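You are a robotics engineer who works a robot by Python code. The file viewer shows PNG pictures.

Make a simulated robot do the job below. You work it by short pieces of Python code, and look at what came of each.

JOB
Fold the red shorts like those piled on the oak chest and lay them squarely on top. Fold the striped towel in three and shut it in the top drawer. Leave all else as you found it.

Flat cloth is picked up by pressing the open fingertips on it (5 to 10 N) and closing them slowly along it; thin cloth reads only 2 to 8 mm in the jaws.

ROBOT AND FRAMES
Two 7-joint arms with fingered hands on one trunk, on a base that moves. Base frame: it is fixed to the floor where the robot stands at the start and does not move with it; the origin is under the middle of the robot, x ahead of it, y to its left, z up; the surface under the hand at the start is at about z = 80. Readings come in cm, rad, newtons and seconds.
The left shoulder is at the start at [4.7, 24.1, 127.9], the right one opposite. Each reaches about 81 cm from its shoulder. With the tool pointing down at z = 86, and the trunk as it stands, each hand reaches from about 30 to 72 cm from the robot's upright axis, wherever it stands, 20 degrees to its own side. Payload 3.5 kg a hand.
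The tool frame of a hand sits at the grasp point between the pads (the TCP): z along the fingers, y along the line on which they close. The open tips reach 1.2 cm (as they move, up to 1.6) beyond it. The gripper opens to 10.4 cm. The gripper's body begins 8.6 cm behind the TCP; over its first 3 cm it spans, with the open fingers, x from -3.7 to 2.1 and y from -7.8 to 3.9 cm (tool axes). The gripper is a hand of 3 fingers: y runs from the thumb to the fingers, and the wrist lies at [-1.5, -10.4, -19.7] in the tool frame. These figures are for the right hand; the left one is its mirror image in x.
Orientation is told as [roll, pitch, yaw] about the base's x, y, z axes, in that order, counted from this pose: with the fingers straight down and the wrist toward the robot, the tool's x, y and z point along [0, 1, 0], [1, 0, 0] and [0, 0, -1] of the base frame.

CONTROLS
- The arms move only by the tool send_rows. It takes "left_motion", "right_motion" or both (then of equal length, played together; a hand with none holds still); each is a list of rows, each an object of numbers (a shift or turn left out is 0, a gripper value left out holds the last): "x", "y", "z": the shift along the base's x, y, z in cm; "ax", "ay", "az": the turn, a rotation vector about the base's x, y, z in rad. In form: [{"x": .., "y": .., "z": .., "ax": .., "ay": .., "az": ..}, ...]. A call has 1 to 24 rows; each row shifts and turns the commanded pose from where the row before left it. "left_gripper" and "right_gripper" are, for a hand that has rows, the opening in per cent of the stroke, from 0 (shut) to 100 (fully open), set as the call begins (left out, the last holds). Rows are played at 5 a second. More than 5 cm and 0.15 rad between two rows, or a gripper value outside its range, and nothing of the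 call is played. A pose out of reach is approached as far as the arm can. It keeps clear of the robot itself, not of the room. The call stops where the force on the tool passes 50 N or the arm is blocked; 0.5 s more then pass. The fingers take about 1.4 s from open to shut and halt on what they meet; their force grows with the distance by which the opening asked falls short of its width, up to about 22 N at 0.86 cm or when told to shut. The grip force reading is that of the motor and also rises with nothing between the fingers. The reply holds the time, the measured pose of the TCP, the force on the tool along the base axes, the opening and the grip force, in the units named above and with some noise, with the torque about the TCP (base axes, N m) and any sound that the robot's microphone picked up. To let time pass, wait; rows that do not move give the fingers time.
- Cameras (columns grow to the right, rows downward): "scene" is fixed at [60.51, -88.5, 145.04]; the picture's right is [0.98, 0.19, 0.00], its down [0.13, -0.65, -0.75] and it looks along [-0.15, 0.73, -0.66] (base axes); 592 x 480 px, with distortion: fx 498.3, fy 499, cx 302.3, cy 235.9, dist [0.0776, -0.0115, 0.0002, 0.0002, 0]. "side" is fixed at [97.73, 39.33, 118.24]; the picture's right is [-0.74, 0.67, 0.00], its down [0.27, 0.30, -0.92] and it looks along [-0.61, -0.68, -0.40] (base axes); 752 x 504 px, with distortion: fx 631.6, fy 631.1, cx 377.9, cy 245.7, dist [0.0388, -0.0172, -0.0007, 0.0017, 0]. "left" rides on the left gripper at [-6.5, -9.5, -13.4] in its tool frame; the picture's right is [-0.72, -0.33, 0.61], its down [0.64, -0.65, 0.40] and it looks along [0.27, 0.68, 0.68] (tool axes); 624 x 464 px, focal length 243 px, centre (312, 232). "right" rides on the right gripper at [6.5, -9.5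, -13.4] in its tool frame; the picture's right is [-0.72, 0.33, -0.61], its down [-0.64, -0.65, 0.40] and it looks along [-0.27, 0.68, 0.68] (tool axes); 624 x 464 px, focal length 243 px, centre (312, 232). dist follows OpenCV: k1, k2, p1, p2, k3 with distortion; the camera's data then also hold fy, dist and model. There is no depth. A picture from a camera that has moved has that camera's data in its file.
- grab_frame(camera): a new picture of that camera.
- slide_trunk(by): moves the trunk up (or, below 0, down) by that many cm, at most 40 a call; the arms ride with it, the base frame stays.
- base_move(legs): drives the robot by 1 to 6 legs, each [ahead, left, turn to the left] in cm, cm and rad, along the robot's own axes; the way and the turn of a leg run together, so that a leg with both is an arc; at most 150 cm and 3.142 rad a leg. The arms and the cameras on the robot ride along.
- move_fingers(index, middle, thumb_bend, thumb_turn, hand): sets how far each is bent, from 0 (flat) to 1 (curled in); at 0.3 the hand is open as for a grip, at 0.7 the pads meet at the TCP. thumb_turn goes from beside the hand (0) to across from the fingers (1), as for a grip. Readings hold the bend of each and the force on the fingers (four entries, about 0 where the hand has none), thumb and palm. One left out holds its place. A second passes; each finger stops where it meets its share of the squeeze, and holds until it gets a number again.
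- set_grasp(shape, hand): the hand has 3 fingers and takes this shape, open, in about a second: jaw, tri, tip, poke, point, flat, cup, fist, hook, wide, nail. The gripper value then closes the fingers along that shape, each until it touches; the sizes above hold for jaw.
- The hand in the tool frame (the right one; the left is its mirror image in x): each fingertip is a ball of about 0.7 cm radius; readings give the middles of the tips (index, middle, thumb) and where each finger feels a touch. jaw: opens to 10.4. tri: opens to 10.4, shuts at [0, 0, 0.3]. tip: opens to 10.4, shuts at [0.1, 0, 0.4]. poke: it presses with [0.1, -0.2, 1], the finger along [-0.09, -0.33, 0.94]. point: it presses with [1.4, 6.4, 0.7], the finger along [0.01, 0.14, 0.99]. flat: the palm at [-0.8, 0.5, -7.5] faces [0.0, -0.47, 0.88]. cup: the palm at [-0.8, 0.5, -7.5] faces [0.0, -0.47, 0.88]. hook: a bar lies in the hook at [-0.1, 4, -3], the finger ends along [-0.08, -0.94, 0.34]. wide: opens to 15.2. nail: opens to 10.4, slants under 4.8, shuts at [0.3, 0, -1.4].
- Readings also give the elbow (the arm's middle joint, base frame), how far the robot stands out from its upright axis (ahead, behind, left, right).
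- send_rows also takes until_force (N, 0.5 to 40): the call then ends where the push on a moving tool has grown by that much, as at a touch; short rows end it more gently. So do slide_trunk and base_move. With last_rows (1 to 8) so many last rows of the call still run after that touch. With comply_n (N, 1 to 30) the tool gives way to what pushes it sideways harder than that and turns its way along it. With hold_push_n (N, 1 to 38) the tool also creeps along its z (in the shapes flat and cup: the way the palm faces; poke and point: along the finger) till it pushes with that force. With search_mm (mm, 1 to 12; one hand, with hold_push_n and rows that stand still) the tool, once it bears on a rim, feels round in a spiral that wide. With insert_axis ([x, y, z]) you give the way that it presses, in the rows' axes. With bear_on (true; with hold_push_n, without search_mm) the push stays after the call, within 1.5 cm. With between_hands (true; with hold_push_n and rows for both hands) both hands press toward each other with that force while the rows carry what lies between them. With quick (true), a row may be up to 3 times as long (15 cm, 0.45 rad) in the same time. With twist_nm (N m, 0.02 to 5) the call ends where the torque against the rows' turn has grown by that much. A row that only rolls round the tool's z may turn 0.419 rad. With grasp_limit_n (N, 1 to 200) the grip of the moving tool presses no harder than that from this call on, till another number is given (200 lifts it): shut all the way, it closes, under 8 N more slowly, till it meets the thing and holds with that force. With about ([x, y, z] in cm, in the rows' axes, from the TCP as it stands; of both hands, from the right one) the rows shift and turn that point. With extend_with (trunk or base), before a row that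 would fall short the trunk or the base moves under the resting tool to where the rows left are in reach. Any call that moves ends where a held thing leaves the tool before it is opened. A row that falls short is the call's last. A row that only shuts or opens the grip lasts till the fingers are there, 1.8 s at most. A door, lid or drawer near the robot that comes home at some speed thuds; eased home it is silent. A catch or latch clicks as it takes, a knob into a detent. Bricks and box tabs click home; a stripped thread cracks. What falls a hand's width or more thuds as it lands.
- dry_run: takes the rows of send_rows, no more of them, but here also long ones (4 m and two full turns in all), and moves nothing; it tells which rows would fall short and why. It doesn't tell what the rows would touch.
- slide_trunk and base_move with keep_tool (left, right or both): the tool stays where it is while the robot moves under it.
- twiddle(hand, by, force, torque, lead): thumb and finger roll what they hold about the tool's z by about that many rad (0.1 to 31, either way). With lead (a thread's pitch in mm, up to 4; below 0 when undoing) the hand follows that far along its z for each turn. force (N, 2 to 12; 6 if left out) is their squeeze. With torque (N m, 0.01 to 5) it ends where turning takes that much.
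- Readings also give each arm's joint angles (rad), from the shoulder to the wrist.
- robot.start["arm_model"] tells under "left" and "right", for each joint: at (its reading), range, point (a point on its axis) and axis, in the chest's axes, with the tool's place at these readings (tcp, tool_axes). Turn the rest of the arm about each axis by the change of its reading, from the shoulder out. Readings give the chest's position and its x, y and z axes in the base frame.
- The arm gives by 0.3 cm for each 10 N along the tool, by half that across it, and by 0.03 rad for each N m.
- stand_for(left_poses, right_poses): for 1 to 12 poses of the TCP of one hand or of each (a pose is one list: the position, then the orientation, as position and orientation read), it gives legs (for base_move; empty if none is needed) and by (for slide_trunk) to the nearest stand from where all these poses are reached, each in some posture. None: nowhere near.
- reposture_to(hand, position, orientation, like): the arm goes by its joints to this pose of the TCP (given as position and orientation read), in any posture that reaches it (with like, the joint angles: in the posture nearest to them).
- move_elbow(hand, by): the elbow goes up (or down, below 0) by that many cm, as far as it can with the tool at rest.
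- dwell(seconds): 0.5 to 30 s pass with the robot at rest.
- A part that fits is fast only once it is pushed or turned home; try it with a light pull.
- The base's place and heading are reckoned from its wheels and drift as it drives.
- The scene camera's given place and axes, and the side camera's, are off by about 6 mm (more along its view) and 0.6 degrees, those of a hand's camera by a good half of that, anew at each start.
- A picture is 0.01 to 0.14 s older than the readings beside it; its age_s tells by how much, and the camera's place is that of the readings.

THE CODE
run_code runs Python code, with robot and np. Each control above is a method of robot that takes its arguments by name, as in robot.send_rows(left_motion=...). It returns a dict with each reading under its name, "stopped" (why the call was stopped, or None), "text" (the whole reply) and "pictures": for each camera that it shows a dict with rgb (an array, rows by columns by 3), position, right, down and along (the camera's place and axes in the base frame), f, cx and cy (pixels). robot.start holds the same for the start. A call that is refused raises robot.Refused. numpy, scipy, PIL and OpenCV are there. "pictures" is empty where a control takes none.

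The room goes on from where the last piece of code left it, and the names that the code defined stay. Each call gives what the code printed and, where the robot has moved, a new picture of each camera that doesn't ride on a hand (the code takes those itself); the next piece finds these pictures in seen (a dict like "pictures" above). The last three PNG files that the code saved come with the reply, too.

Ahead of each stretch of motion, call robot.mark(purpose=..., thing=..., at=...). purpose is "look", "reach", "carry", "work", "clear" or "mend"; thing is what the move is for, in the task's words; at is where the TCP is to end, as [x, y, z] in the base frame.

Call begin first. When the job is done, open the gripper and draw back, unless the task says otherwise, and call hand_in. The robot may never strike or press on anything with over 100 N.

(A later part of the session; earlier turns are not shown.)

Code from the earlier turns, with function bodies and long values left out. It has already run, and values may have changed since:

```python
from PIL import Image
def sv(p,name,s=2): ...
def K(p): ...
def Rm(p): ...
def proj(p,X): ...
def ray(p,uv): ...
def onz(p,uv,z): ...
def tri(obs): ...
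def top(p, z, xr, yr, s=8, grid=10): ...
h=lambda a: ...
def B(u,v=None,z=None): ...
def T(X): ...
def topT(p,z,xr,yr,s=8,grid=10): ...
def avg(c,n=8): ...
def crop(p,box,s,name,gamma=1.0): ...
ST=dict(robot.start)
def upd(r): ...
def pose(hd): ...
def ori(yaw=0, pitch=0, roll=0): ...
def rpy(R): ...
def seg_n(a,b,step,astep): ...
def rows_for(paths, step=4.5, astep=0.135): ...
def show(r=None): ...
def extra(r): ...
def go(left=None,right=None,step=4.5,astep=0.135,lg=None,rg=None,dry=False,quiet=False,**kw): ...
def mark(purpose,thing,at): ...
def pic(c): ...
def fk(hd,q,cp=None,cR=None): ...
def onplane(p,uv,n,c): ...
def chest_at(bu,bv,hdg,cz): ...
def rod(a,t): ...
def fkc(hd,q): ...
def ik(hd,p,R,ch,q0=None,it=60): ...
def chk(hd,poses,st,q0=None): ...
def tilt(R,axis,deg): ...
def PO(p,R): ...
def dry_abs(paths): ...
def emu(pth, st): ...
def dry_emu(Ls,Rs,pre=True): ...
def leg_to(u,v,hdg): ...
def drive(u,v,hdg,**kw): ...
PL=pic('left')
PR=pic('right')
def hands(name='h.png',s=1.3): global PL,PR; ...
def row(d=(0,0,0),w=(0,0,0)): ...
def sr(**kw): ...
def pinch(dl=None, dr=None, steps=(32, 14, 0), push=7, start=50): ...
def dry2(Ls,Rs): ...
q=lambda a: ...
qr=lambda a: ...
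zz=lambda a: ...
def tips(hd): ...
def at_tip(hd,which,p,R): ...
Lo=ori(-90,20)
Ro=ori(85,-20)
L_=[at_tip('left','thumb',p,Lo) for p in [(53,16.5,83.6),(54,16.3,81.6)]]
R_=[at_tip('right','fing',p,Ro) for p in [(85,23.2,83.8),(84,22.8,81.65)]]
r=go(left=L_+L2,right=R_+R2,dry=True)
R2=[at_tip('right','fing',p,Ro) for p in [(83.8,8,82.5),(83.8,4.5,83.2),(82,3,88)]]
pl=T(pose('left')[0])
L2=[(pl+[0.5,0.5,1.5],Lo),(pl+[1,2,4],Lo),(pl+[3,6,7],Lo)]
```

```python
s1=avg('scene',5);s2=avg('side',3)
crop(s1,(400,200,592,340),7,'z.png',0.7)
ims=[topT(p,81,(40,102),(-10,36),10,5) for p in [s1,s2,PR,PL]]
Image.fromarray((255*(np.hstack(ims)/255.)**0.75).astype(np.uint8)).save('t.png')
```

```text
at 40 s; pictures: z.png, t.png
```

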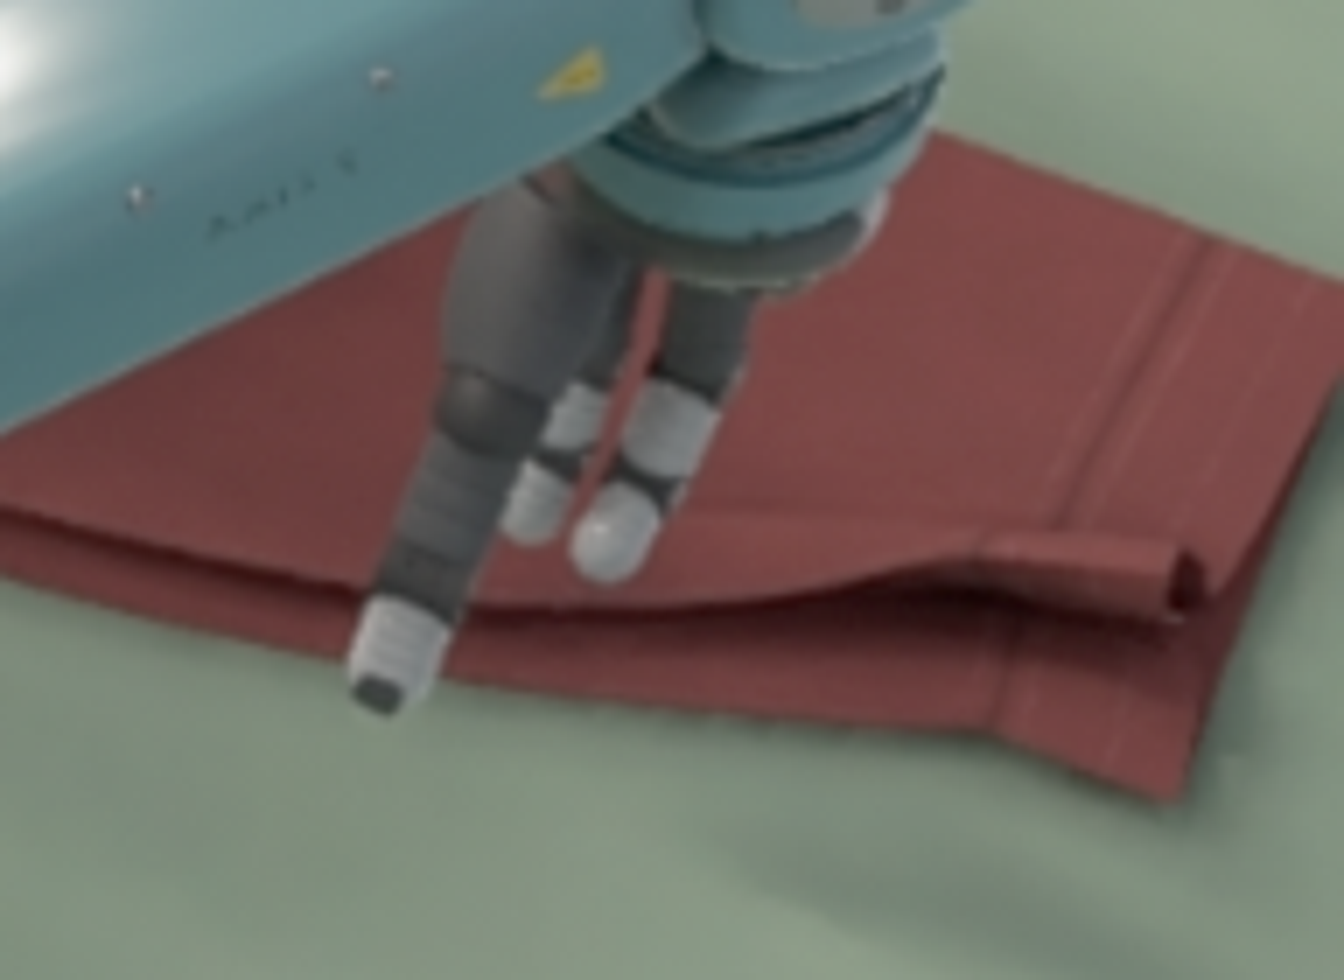

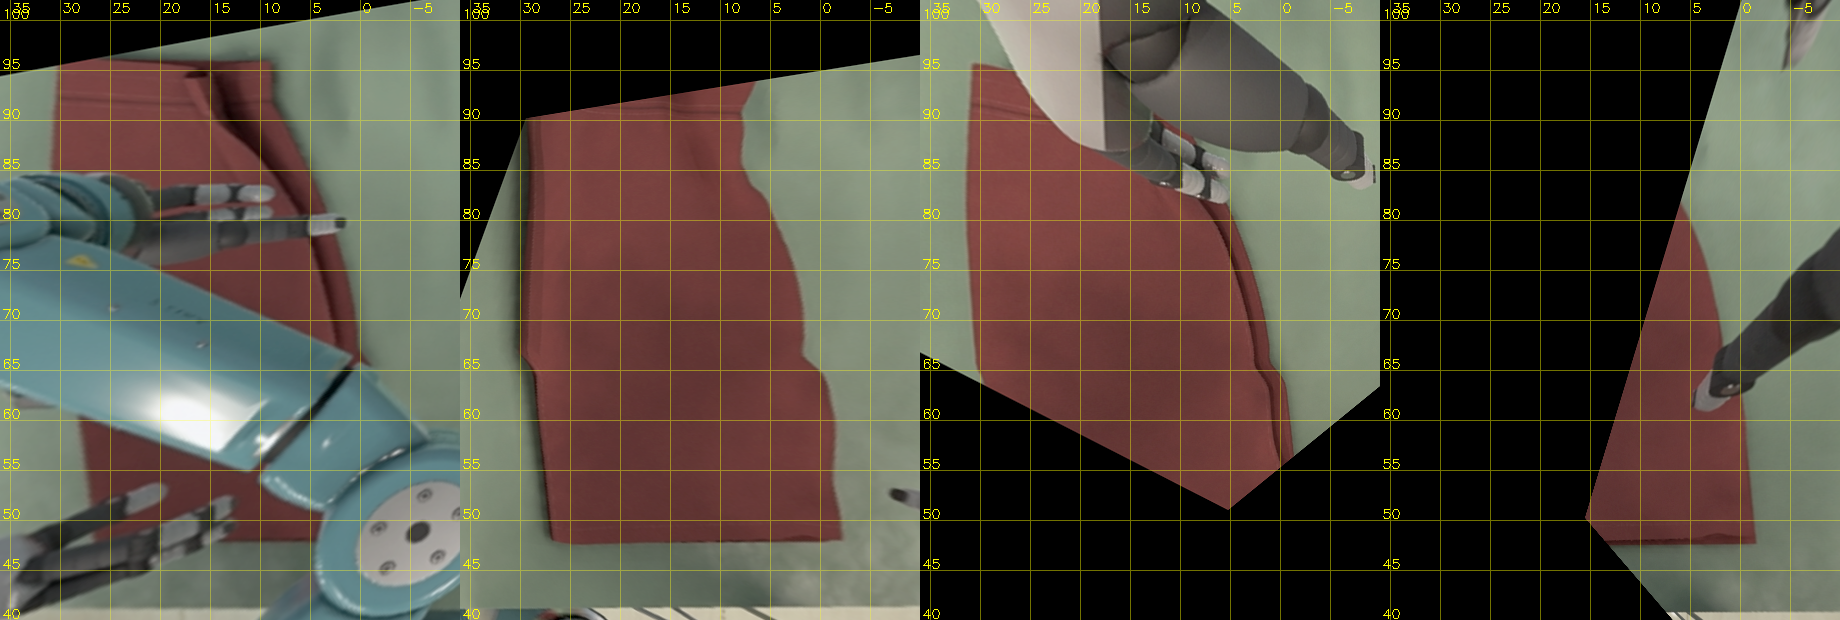

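```python
Ro2=ori(50,8)
p1=[((88,14,88.5),ori(62,0)),((92,19.5,85),Ro2),((92.2,18.5,82.5),Ro2)]
p2=[((92.4,14,82.2),Ro2),((92.5,10.8,82.0),Ro2),((91,9,86),Ro2)]
r=go(right=p1+p2,dry=True)
if 'every row' in r['text']:
    mark('mend','red shorts',(92.5,10.8,82))
    go(right=p1,rg=8,step=3.5)
    go(right=p2,step=1.5)
s1=avg('scene',3);crop(s1,(400,200,592,340),7,'z.png',0.7)
PR=pic('right');sv(PR,'r.png',1.5)
```

```text
12 rows; every row is in reach
right fingertips at the last pose, as now bent (base frame): [[91.9, -23.5, 86.2], [92.6, -25.0, 86.2], [83.1, -28.8, 84.8]]
  > right joints allow a turn about the tool's z of: [0.524, -0.698]
left [57.1  5.2 91.7] rpy [  0. -20. -90.] F [ 0.  -0.5  0.2] w 9.02 g 0.0 ff [0.1, 0.1, 0.0, 0.0, 0.0, 0.1]
right [92.2 18.4 82.3] rpy [-0. -8. 50.] F [0.1 0.4 0.8] w 0.91 g 0.1 ff [0.0, 0.1, 0.0, 0.0, 0.1, 0.0]
 base [20.9  6.4] 0.53 chest [ 25.6   9.  117.1] t 42.4
  > right joints allow a turn about the tool's z of: [1.222, -1.047]
left [57.1  5.2 91.7] rpy [  0. -20. -90.] F [-0.5  0.2  0. ] w 9.02 g 0.1 ff [0.1, 0.0, 0.0, 0.0, 0.0, 0.0]
right [90.9  8.9 86.1] rpy [-0. -8. 50.] F [-0.6  0.1  0.5] w 0.95 g 0.1 ff [0.0, 0.0, 0.0, 0.1, 0.0, 0.1]
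 base [20.9  6.4] 0.53 chest [ 25.6   9.  117.1] t 45.0
at 45 s; pictures: scene, side, z.png, r.png
```

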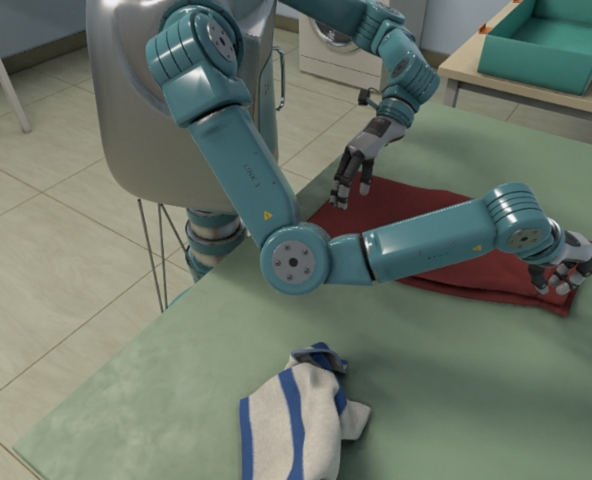

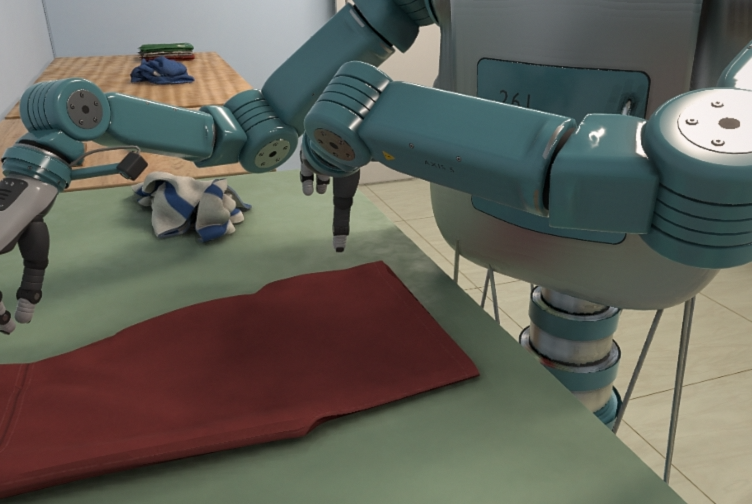

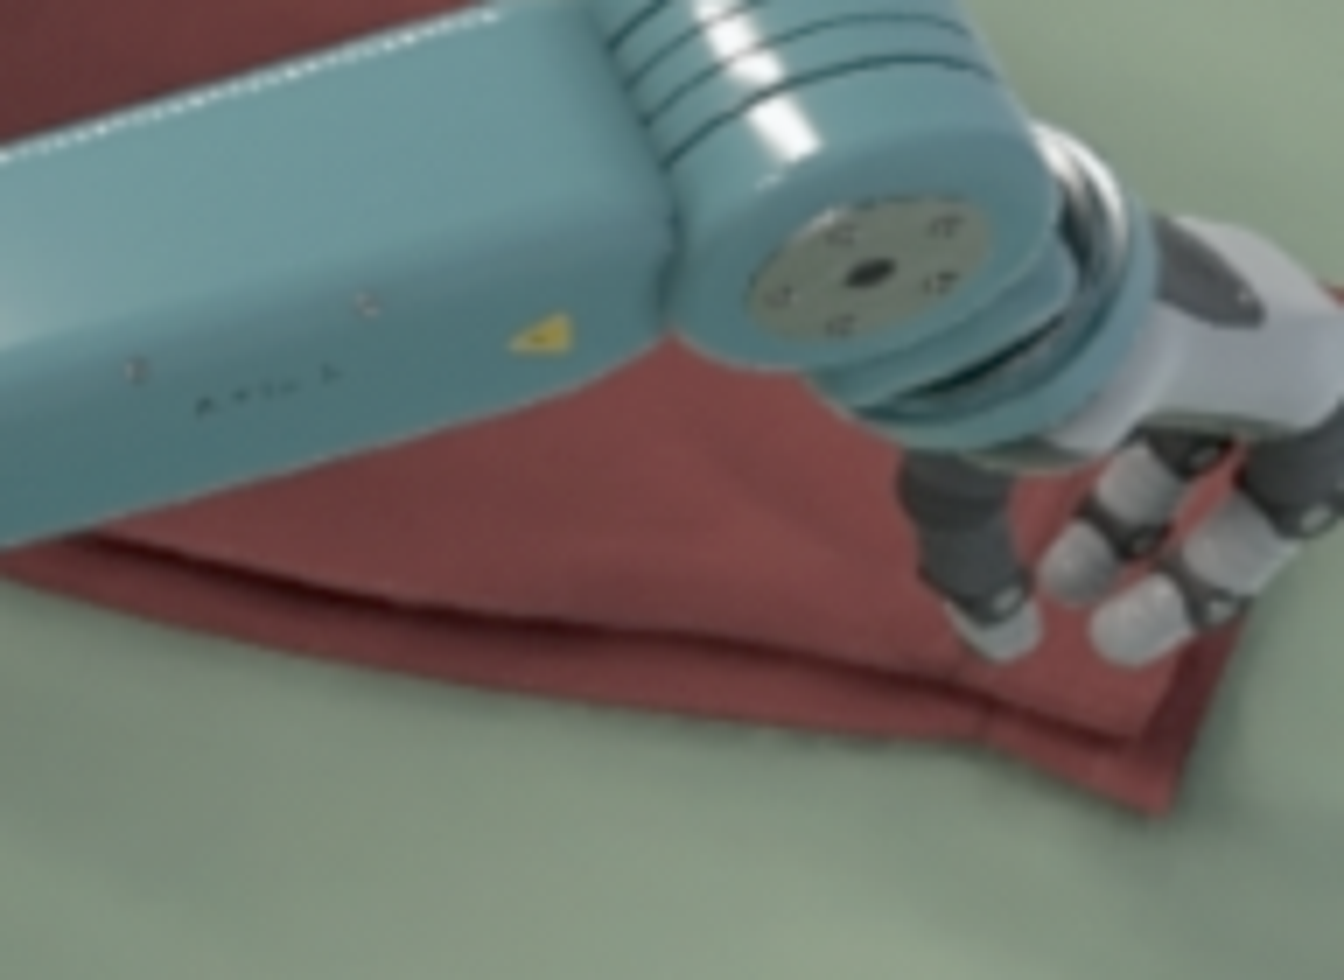

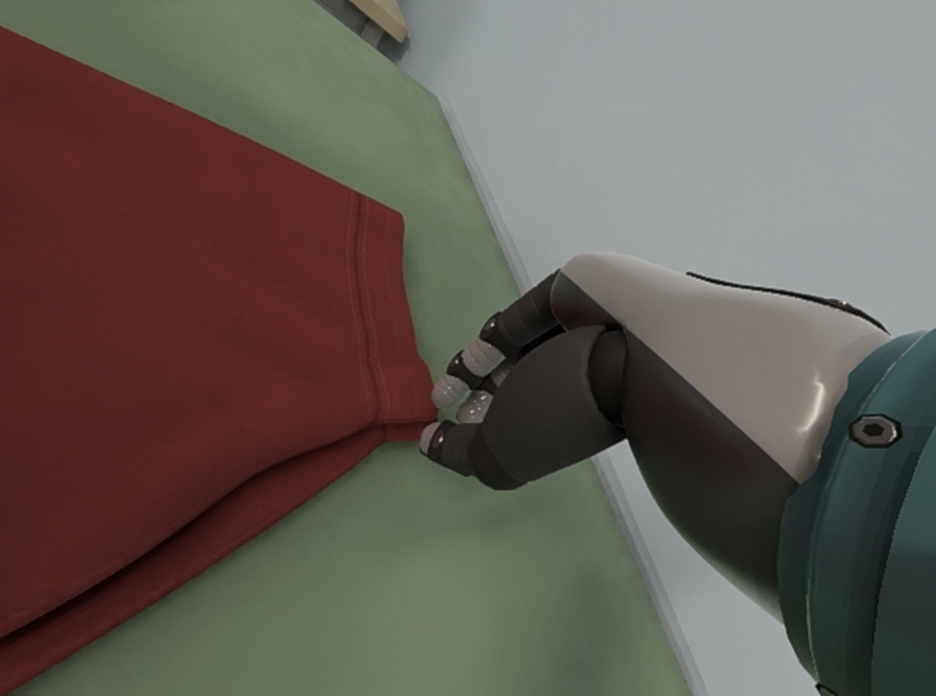

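```python
mark('reach','red shorts',(70,5.5,92))
r=upd(robot.slide_trunk(by=11));show(r)
st=(14,15.5,0,ST['chest position'][2])
eL=emu([((70,26,91),ori(0))],st)[0];eR=emu([((70,5.5,91),ori(0))],st)[0]
kw=dict(left=[((62,24,99),ori(-35,8)),(T(eL[0]),eL[1])],right=[((84,14,95),ori(42,4)),(T(eR[0]),eR[1])])
r=go(**kw,dry=True)
if 'every row' in r['text']:
    go(**kw,lg=65,rg=65)
    drive(14,15.5,0)
hands()
s1=pic('scene');s2=pic('side')
ims=[topT(p,81,(40,102),(-10,36),10,5) for p in [s1,s2,PR,PL]]
Image.fromarray((255*(np.hstack(ims)/255.)**0.75).astype(np.uint8)).save('t.png')
```

```text
left [ 57.1   5.2 102.6] rpy [  0. -20. -90.] F [0.5 0.2 0.2] w 9.02 g 0.0 ff [0.0, 0.0, 0.0, 0.1, 0.0, 0.0]
right [91.3  9.1 96.9] rpy [ 0. -8. 50.] F [0.5 0.8 0.1] w 0.95 g 0.0 ff [0.0, 0.1, 0.0, 0.0, 0.0, 0.0]
 base [20.9  6.4] 0.53 chest [ 23.2   7.7 128.1] t 46.9
17 rows; every row is in reach
left fingertips at the last pose, as now bent (base frame): [[80.9, 16.3, 90.6], [80.6, 17.9, 90.6], [70.4, 15.4, 90.7]]
right fingertips at the last pose, as now bent (base frame): [[79.4, -3.4, 90.8], [79.6, -5.1, 90.8], [77.1, -4.3, 90.9]]
  > left joints allow a turn about the tool's z of: [1.745, -1.571]
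  > right joints allow a turn about the tool's z of: [1.571, -1.745]
left [63.7 43.8 91.1] rpy [ 0.  0. 31.] F [-0.1  0.5 -0.1] w 6.86 g 0.0 ff [0.0, 0.0, 0.0, 0.1, 0.0, 0.0]
right [74.1 26.1 91.2] rpy [-0. -0. 31.] F [ 0.7 -0.4 -1.1] w 6.51 g 0.1 ff [0.0, 0.0, 0.0, 0.1, 0.0, 0.0]
 base [20.9  6.4] 0.53 chest [ 23.1   7.7 128. ] t 50.7
left [69.8 26.3 91.1] rpy [0. 0. 0.] F [ 0.4 -0.4  0.1] w 6.86 g 0.1 ff [0.1, 0.1, 0.0, 0.0, 0.1, 0.0]
right [69.9  5.8 91.3] rpy [-0. -0.  0.] F [ 0.2 -0.1 -0.3] w 6.51 g 0.1 ff [0.0, 0.0, 0.0, 0.0, 0.0, 0.0]
 base [14.2 15.3] 0.006 chest [ 16.5  15.4 128. ] t 52.9
at 53 s; pictures: scene, side, h.png, t.png
```

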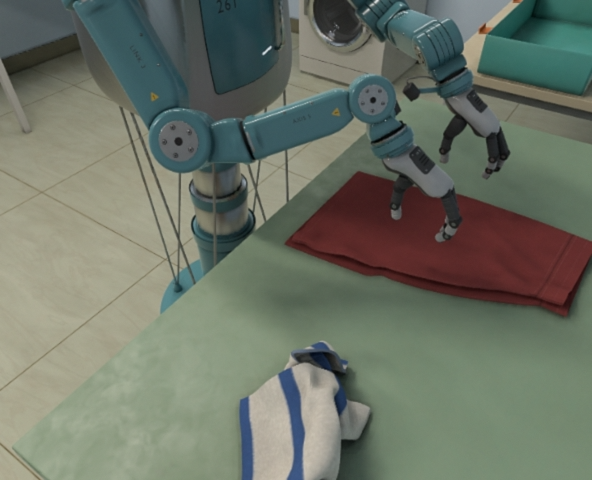

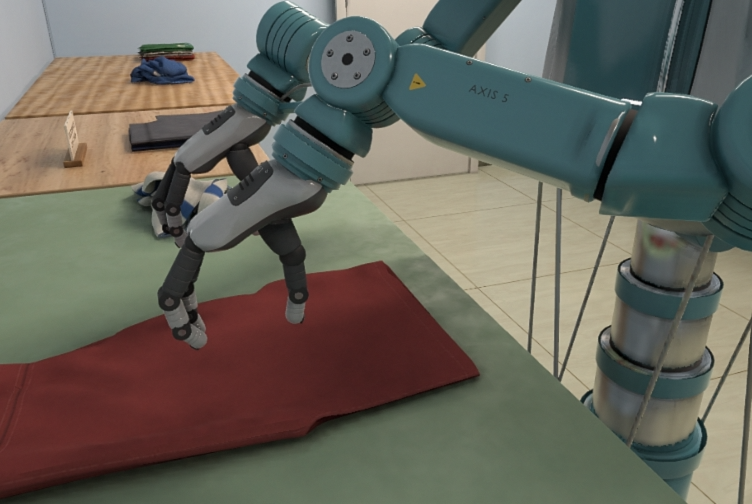

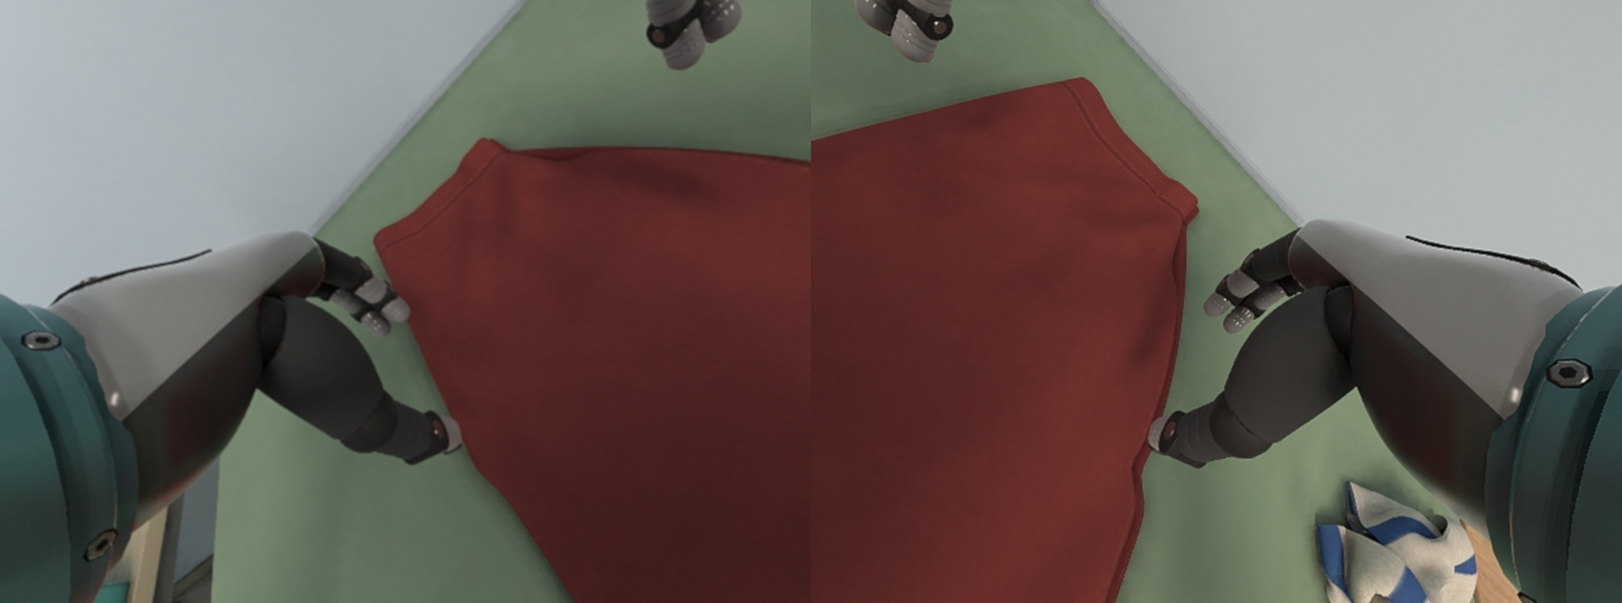

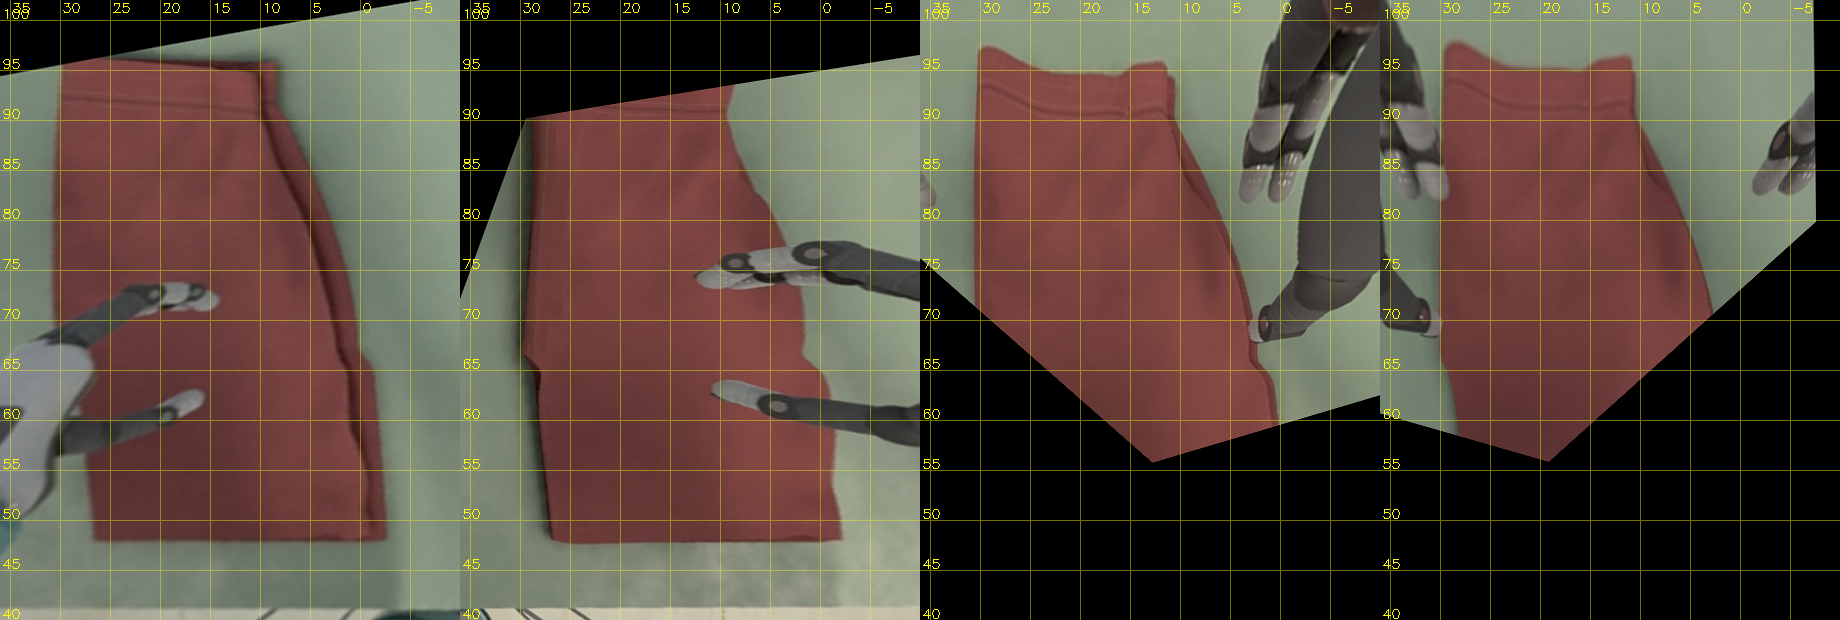

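```python
def touch(hs,push=7,n=8,dz=0.4):
    r=upd(robot.send_rows(**{hd+'_motion':[row((0,0,-dz))]*n for hd in hs},until_force=3))
    r=upd(robot.send_rows(**{hd+'_motion':[row()]*4 for hd in hs},hold_push_n=push));show(r);return r
mark('reach','red shorts',(69.8,6.4,81.6))
go(left=[((69.8,26.8,83.3),ori(0))],right=[((69.8,6.4,83.3),ori(0))],step=3,quiet=True)
touch(('left','right'),8)
pinch((0,0,0),(0,0,0),steps=(48,32,16,0),push=8,start=65)
hands();crop(pic('side'),(0,230,520,504),3,'z.png',0.75)
```

```text
left [70.  26.7 81.5] rpy [-0. -1. -0.] F [-0.  -1.3  7.6] w 6.88 g 0.0 ff [0.1, 0.0, 0.0, 0.1, 0.0, 0.0]
right [70.   6.3 81.5] rpy [-0. -0.  0.] F [0.4 0.3 6. ] w 5.96 g 1.3 ff [0.1, 0.0, 0.0, 0.0, 0.0, 0.0]
 base [14.1 15.3] 0.006 chest [ 16.5  15.3 128.1] t 56.9
left [70.  26.5 81.6] rpy [-0. -1. -0.] F [ 1.2 -1.3  8.3] w 0.82 g 21.6 ff [0.1, 0.0, 0.0, 0.0, 0.1, 0.0]
right [69.9  6.4 81.7] rpy [ 0. -0.  0.] F [-1.1  0.5  8.8] w 1.22 g 21.6 ff [0.0, 0.1, 0.1, 0.0, 0.0, 0.0]
 base [14.1 15.3] 0.006 chest [ 16.6  15.3 128. ] t 62.2
at 63 s; pictures: scene, side, h.png, z.png
```

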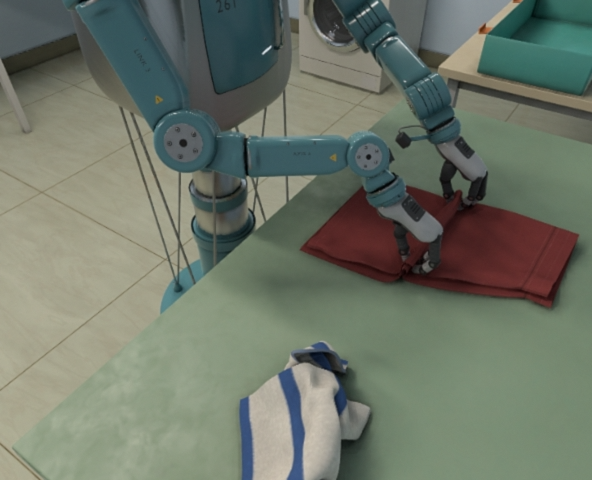

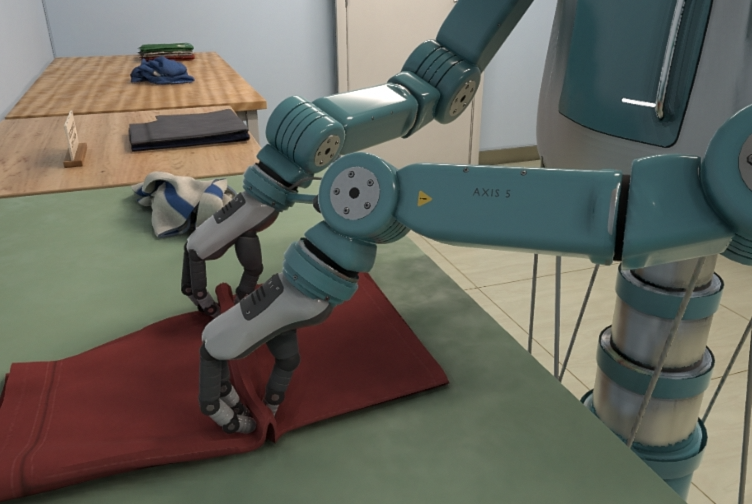

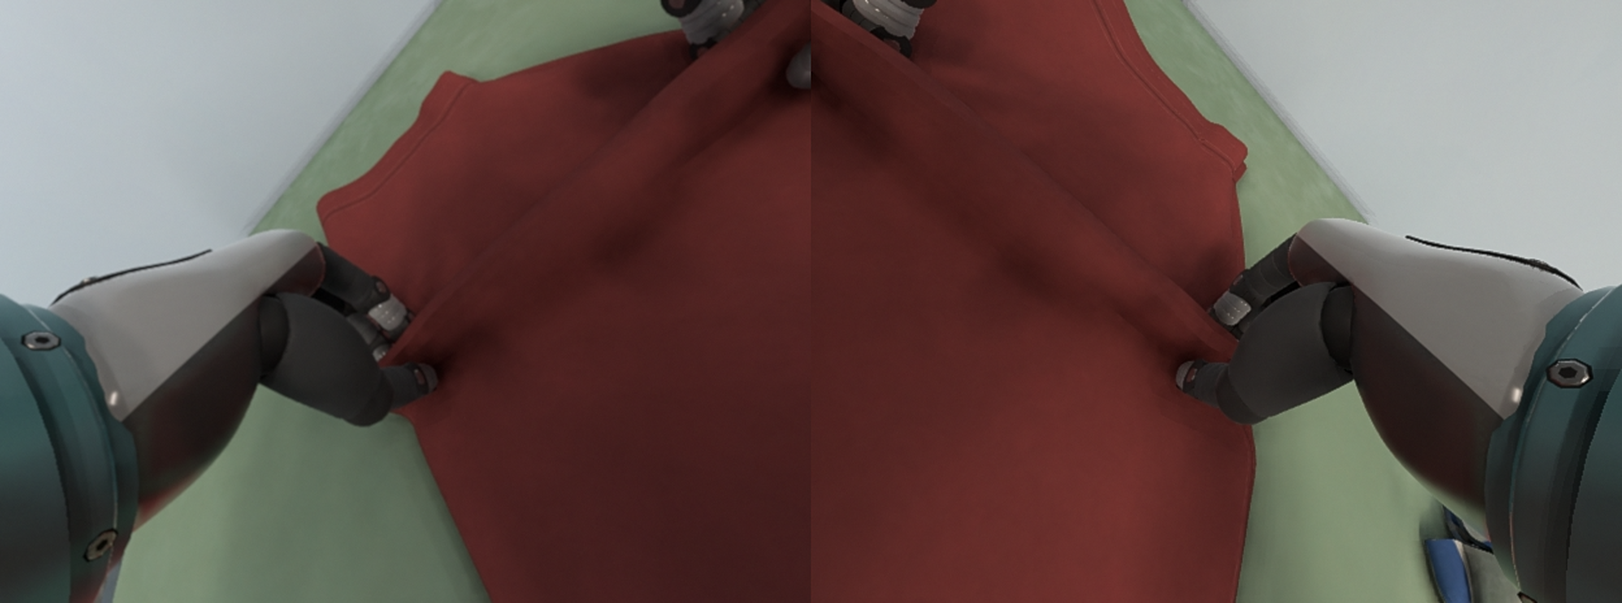

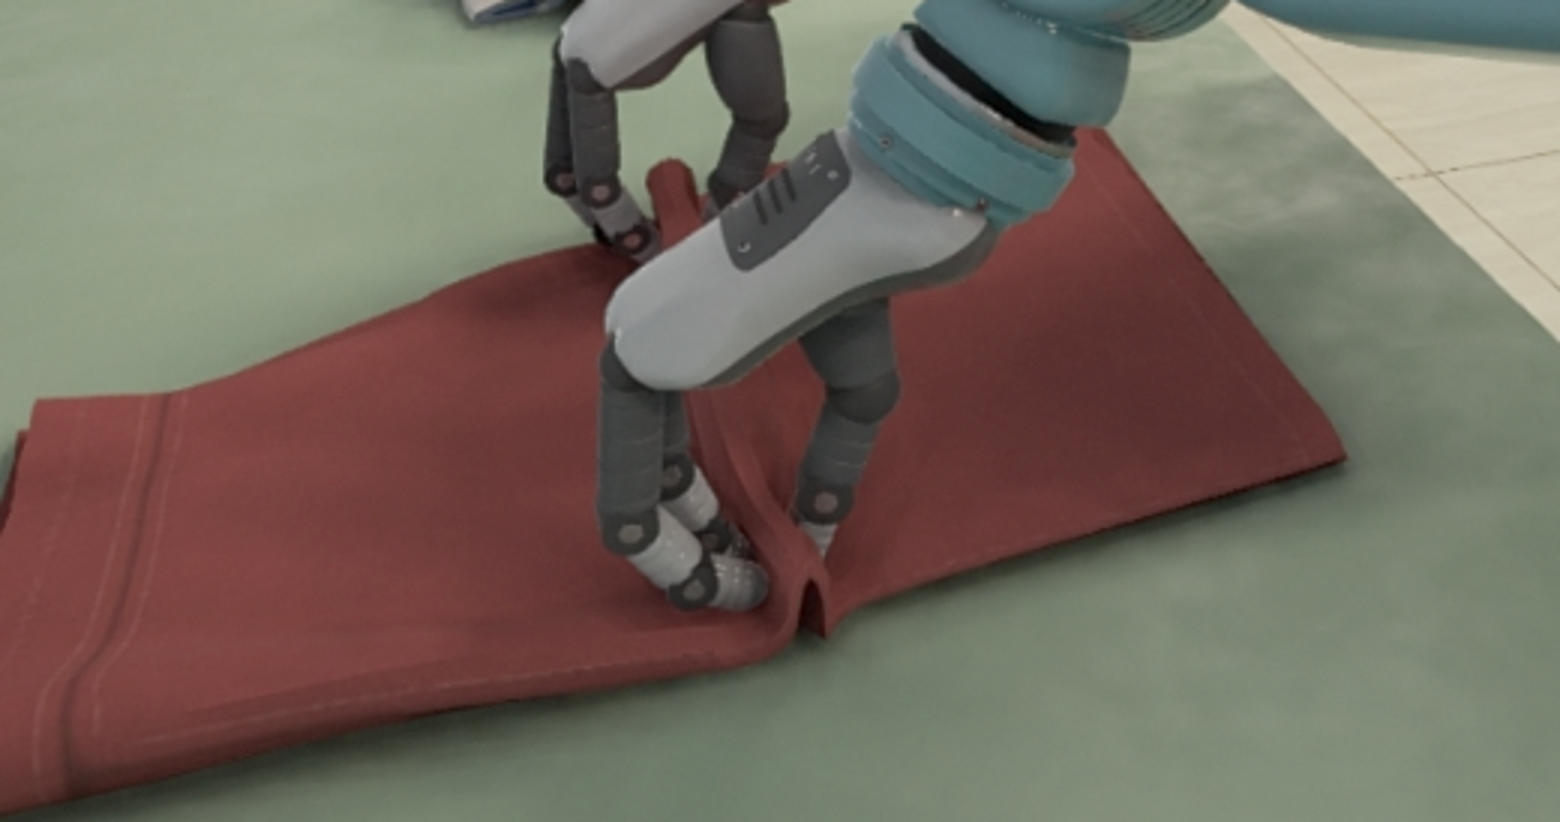

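```python
mark('work','red shorts',(69.5,6.4,117))
go(left=[((69.9,26.6,87),ori(0)),((69.5,26.6,99),ori(0,10))],right=[((69.9,6.4,87),ori(0)),((69.5,6.4,99),ori(0,10))],step=2.5)
s1=pic('scene');crop(s1,(280,80,592,340),3,'z.png',0.75)
if min(ST['left_width'],ST['right_width'])>0.3:
    r=upd(robot.slide_trunk(by=17));show(r)
hands()
```

```text
> left joints allow a turn about the tool's z of: [2.443, -1.571]
  > right joints allow a turn about the tool's z of: [1.571, -2.443]
left [69.5 26.9 98.2] rpy [ 0. -9.  0.] F [ 0.4 -3.7 -1.1] w 0.66 g 21.6 ff [0.0, 0.0, 0.1, 0.0, 0.0, 0.1]
right [69.4  6.3 98.4] rpy [-0. -9. -0.] F [-0.2  3.2 -0.7] w 0.88 g 21.5 ff [0.0, 0.0, 0.0, 0.0, 0.0, 0.0]
 base [14.1 15.3] 0.006 chest [ 16.6  15.5 128. ] t 65.4
left [ 69.4  26.9 115.3] rpy [ 0. -9.  0.] F [-0.8 -1.8 -1.9] w 0.68 g 21.8 ff [0.1, 0.1, 0.1, 0.0, 0.1, 0.0]
right [ 69.5   6.3 115.4] rpy [ -0. -10.  -0.] F [-0.2  2.4 -0.8] w 0.88 g 22.1 ff [0.1, 0.0, 0.1, 0.1, 0.0, 0.0]
 base [14.1 15.3] 0.006 chest [ 14.4  15.4 145.2] t 68.4
at 69 s; pictures: scene, side, z.png, h.png
```

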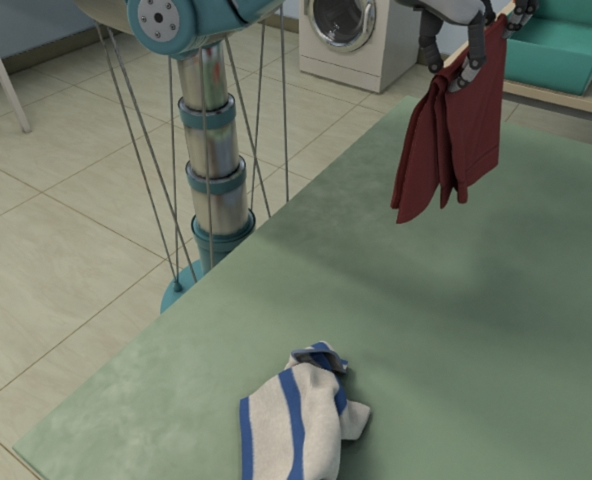

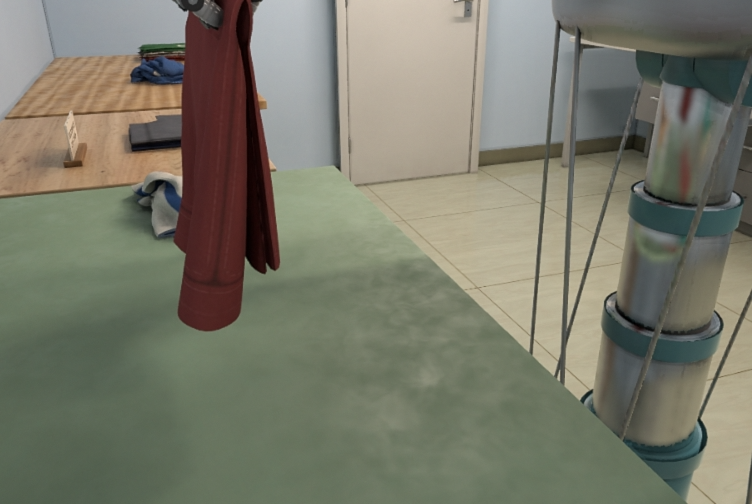

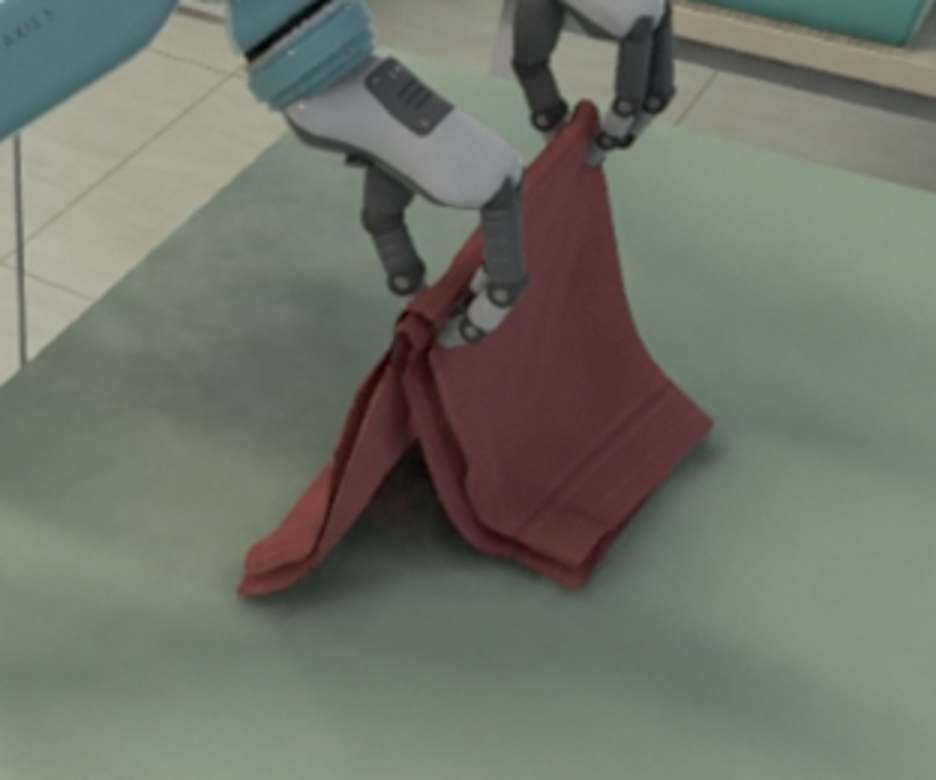

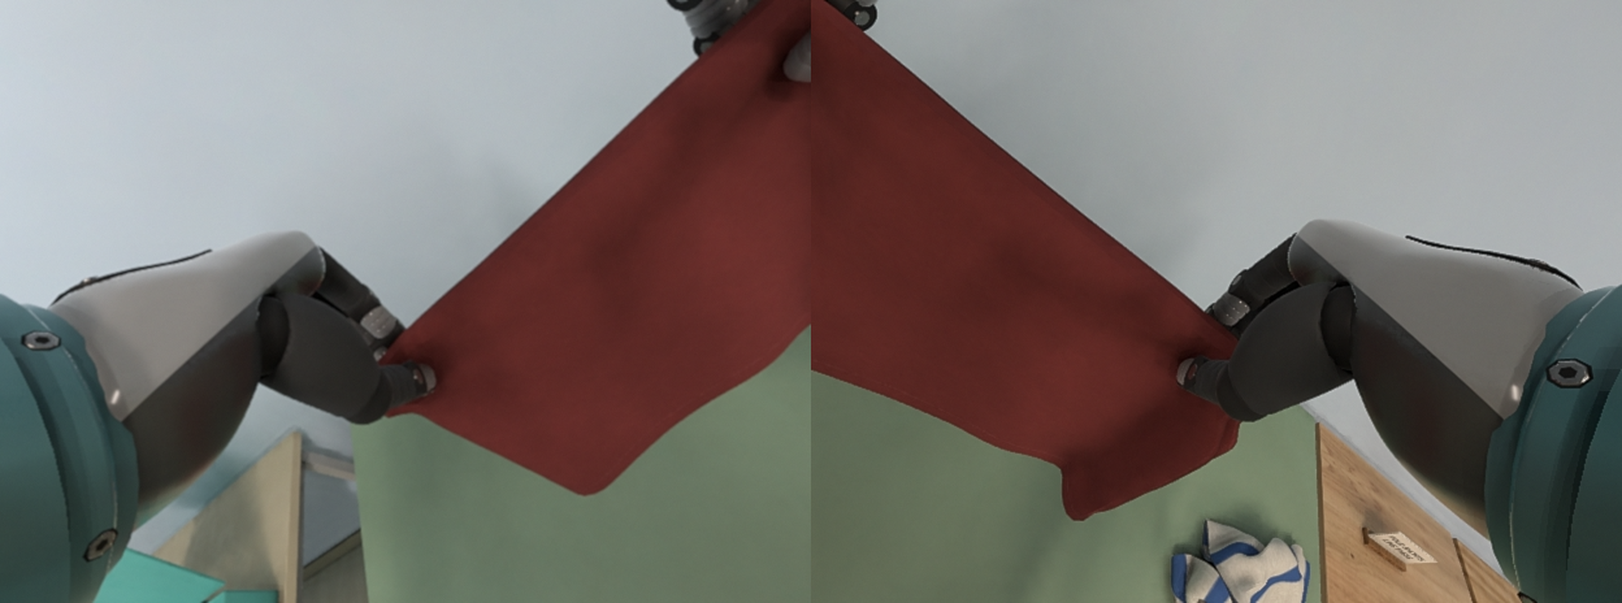

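```python
TOW=dict(R=PR)
mark('carry','red shorts',(64.5,-101.5,115.4))
drive(9,-92.6,1.0)
hands()
s2=avg('side',3);crop(s2,(40,0,340,200),5,'z.png',0.75)
ims=[topT(p,82.7,(45,100),(-125,-65),12,5) for p in [PL,PR]]
Image.fromarray((255*(np.hstack(ims)/255.)**0.75).astype(np.uint8)).save('t.png')
```

```text
left [ 63.2 -79.7 115.4] rpy [ 0. -9.  1.] F [ 0.3 -3.  -1.5] w 0.68 g 22.2 ff [0.0, 0.1, 0.1, 0.0, 0.0, 0.1]
right [  63.5 -100.3  115.5] rpy [ -0. -10.   1.] F [ 0.2  2.2 -1. ] w 0.88 g 22.5 ff [0.0, 0.1, 0.0, 0.1, 0.0, 0.1]
 base [  7.8 -92.3] 0.017 chest [  8.3 -92.1 145.2] t 75.0
at 76 s; pictures: scene, side, h.png, z.png, t.png
```

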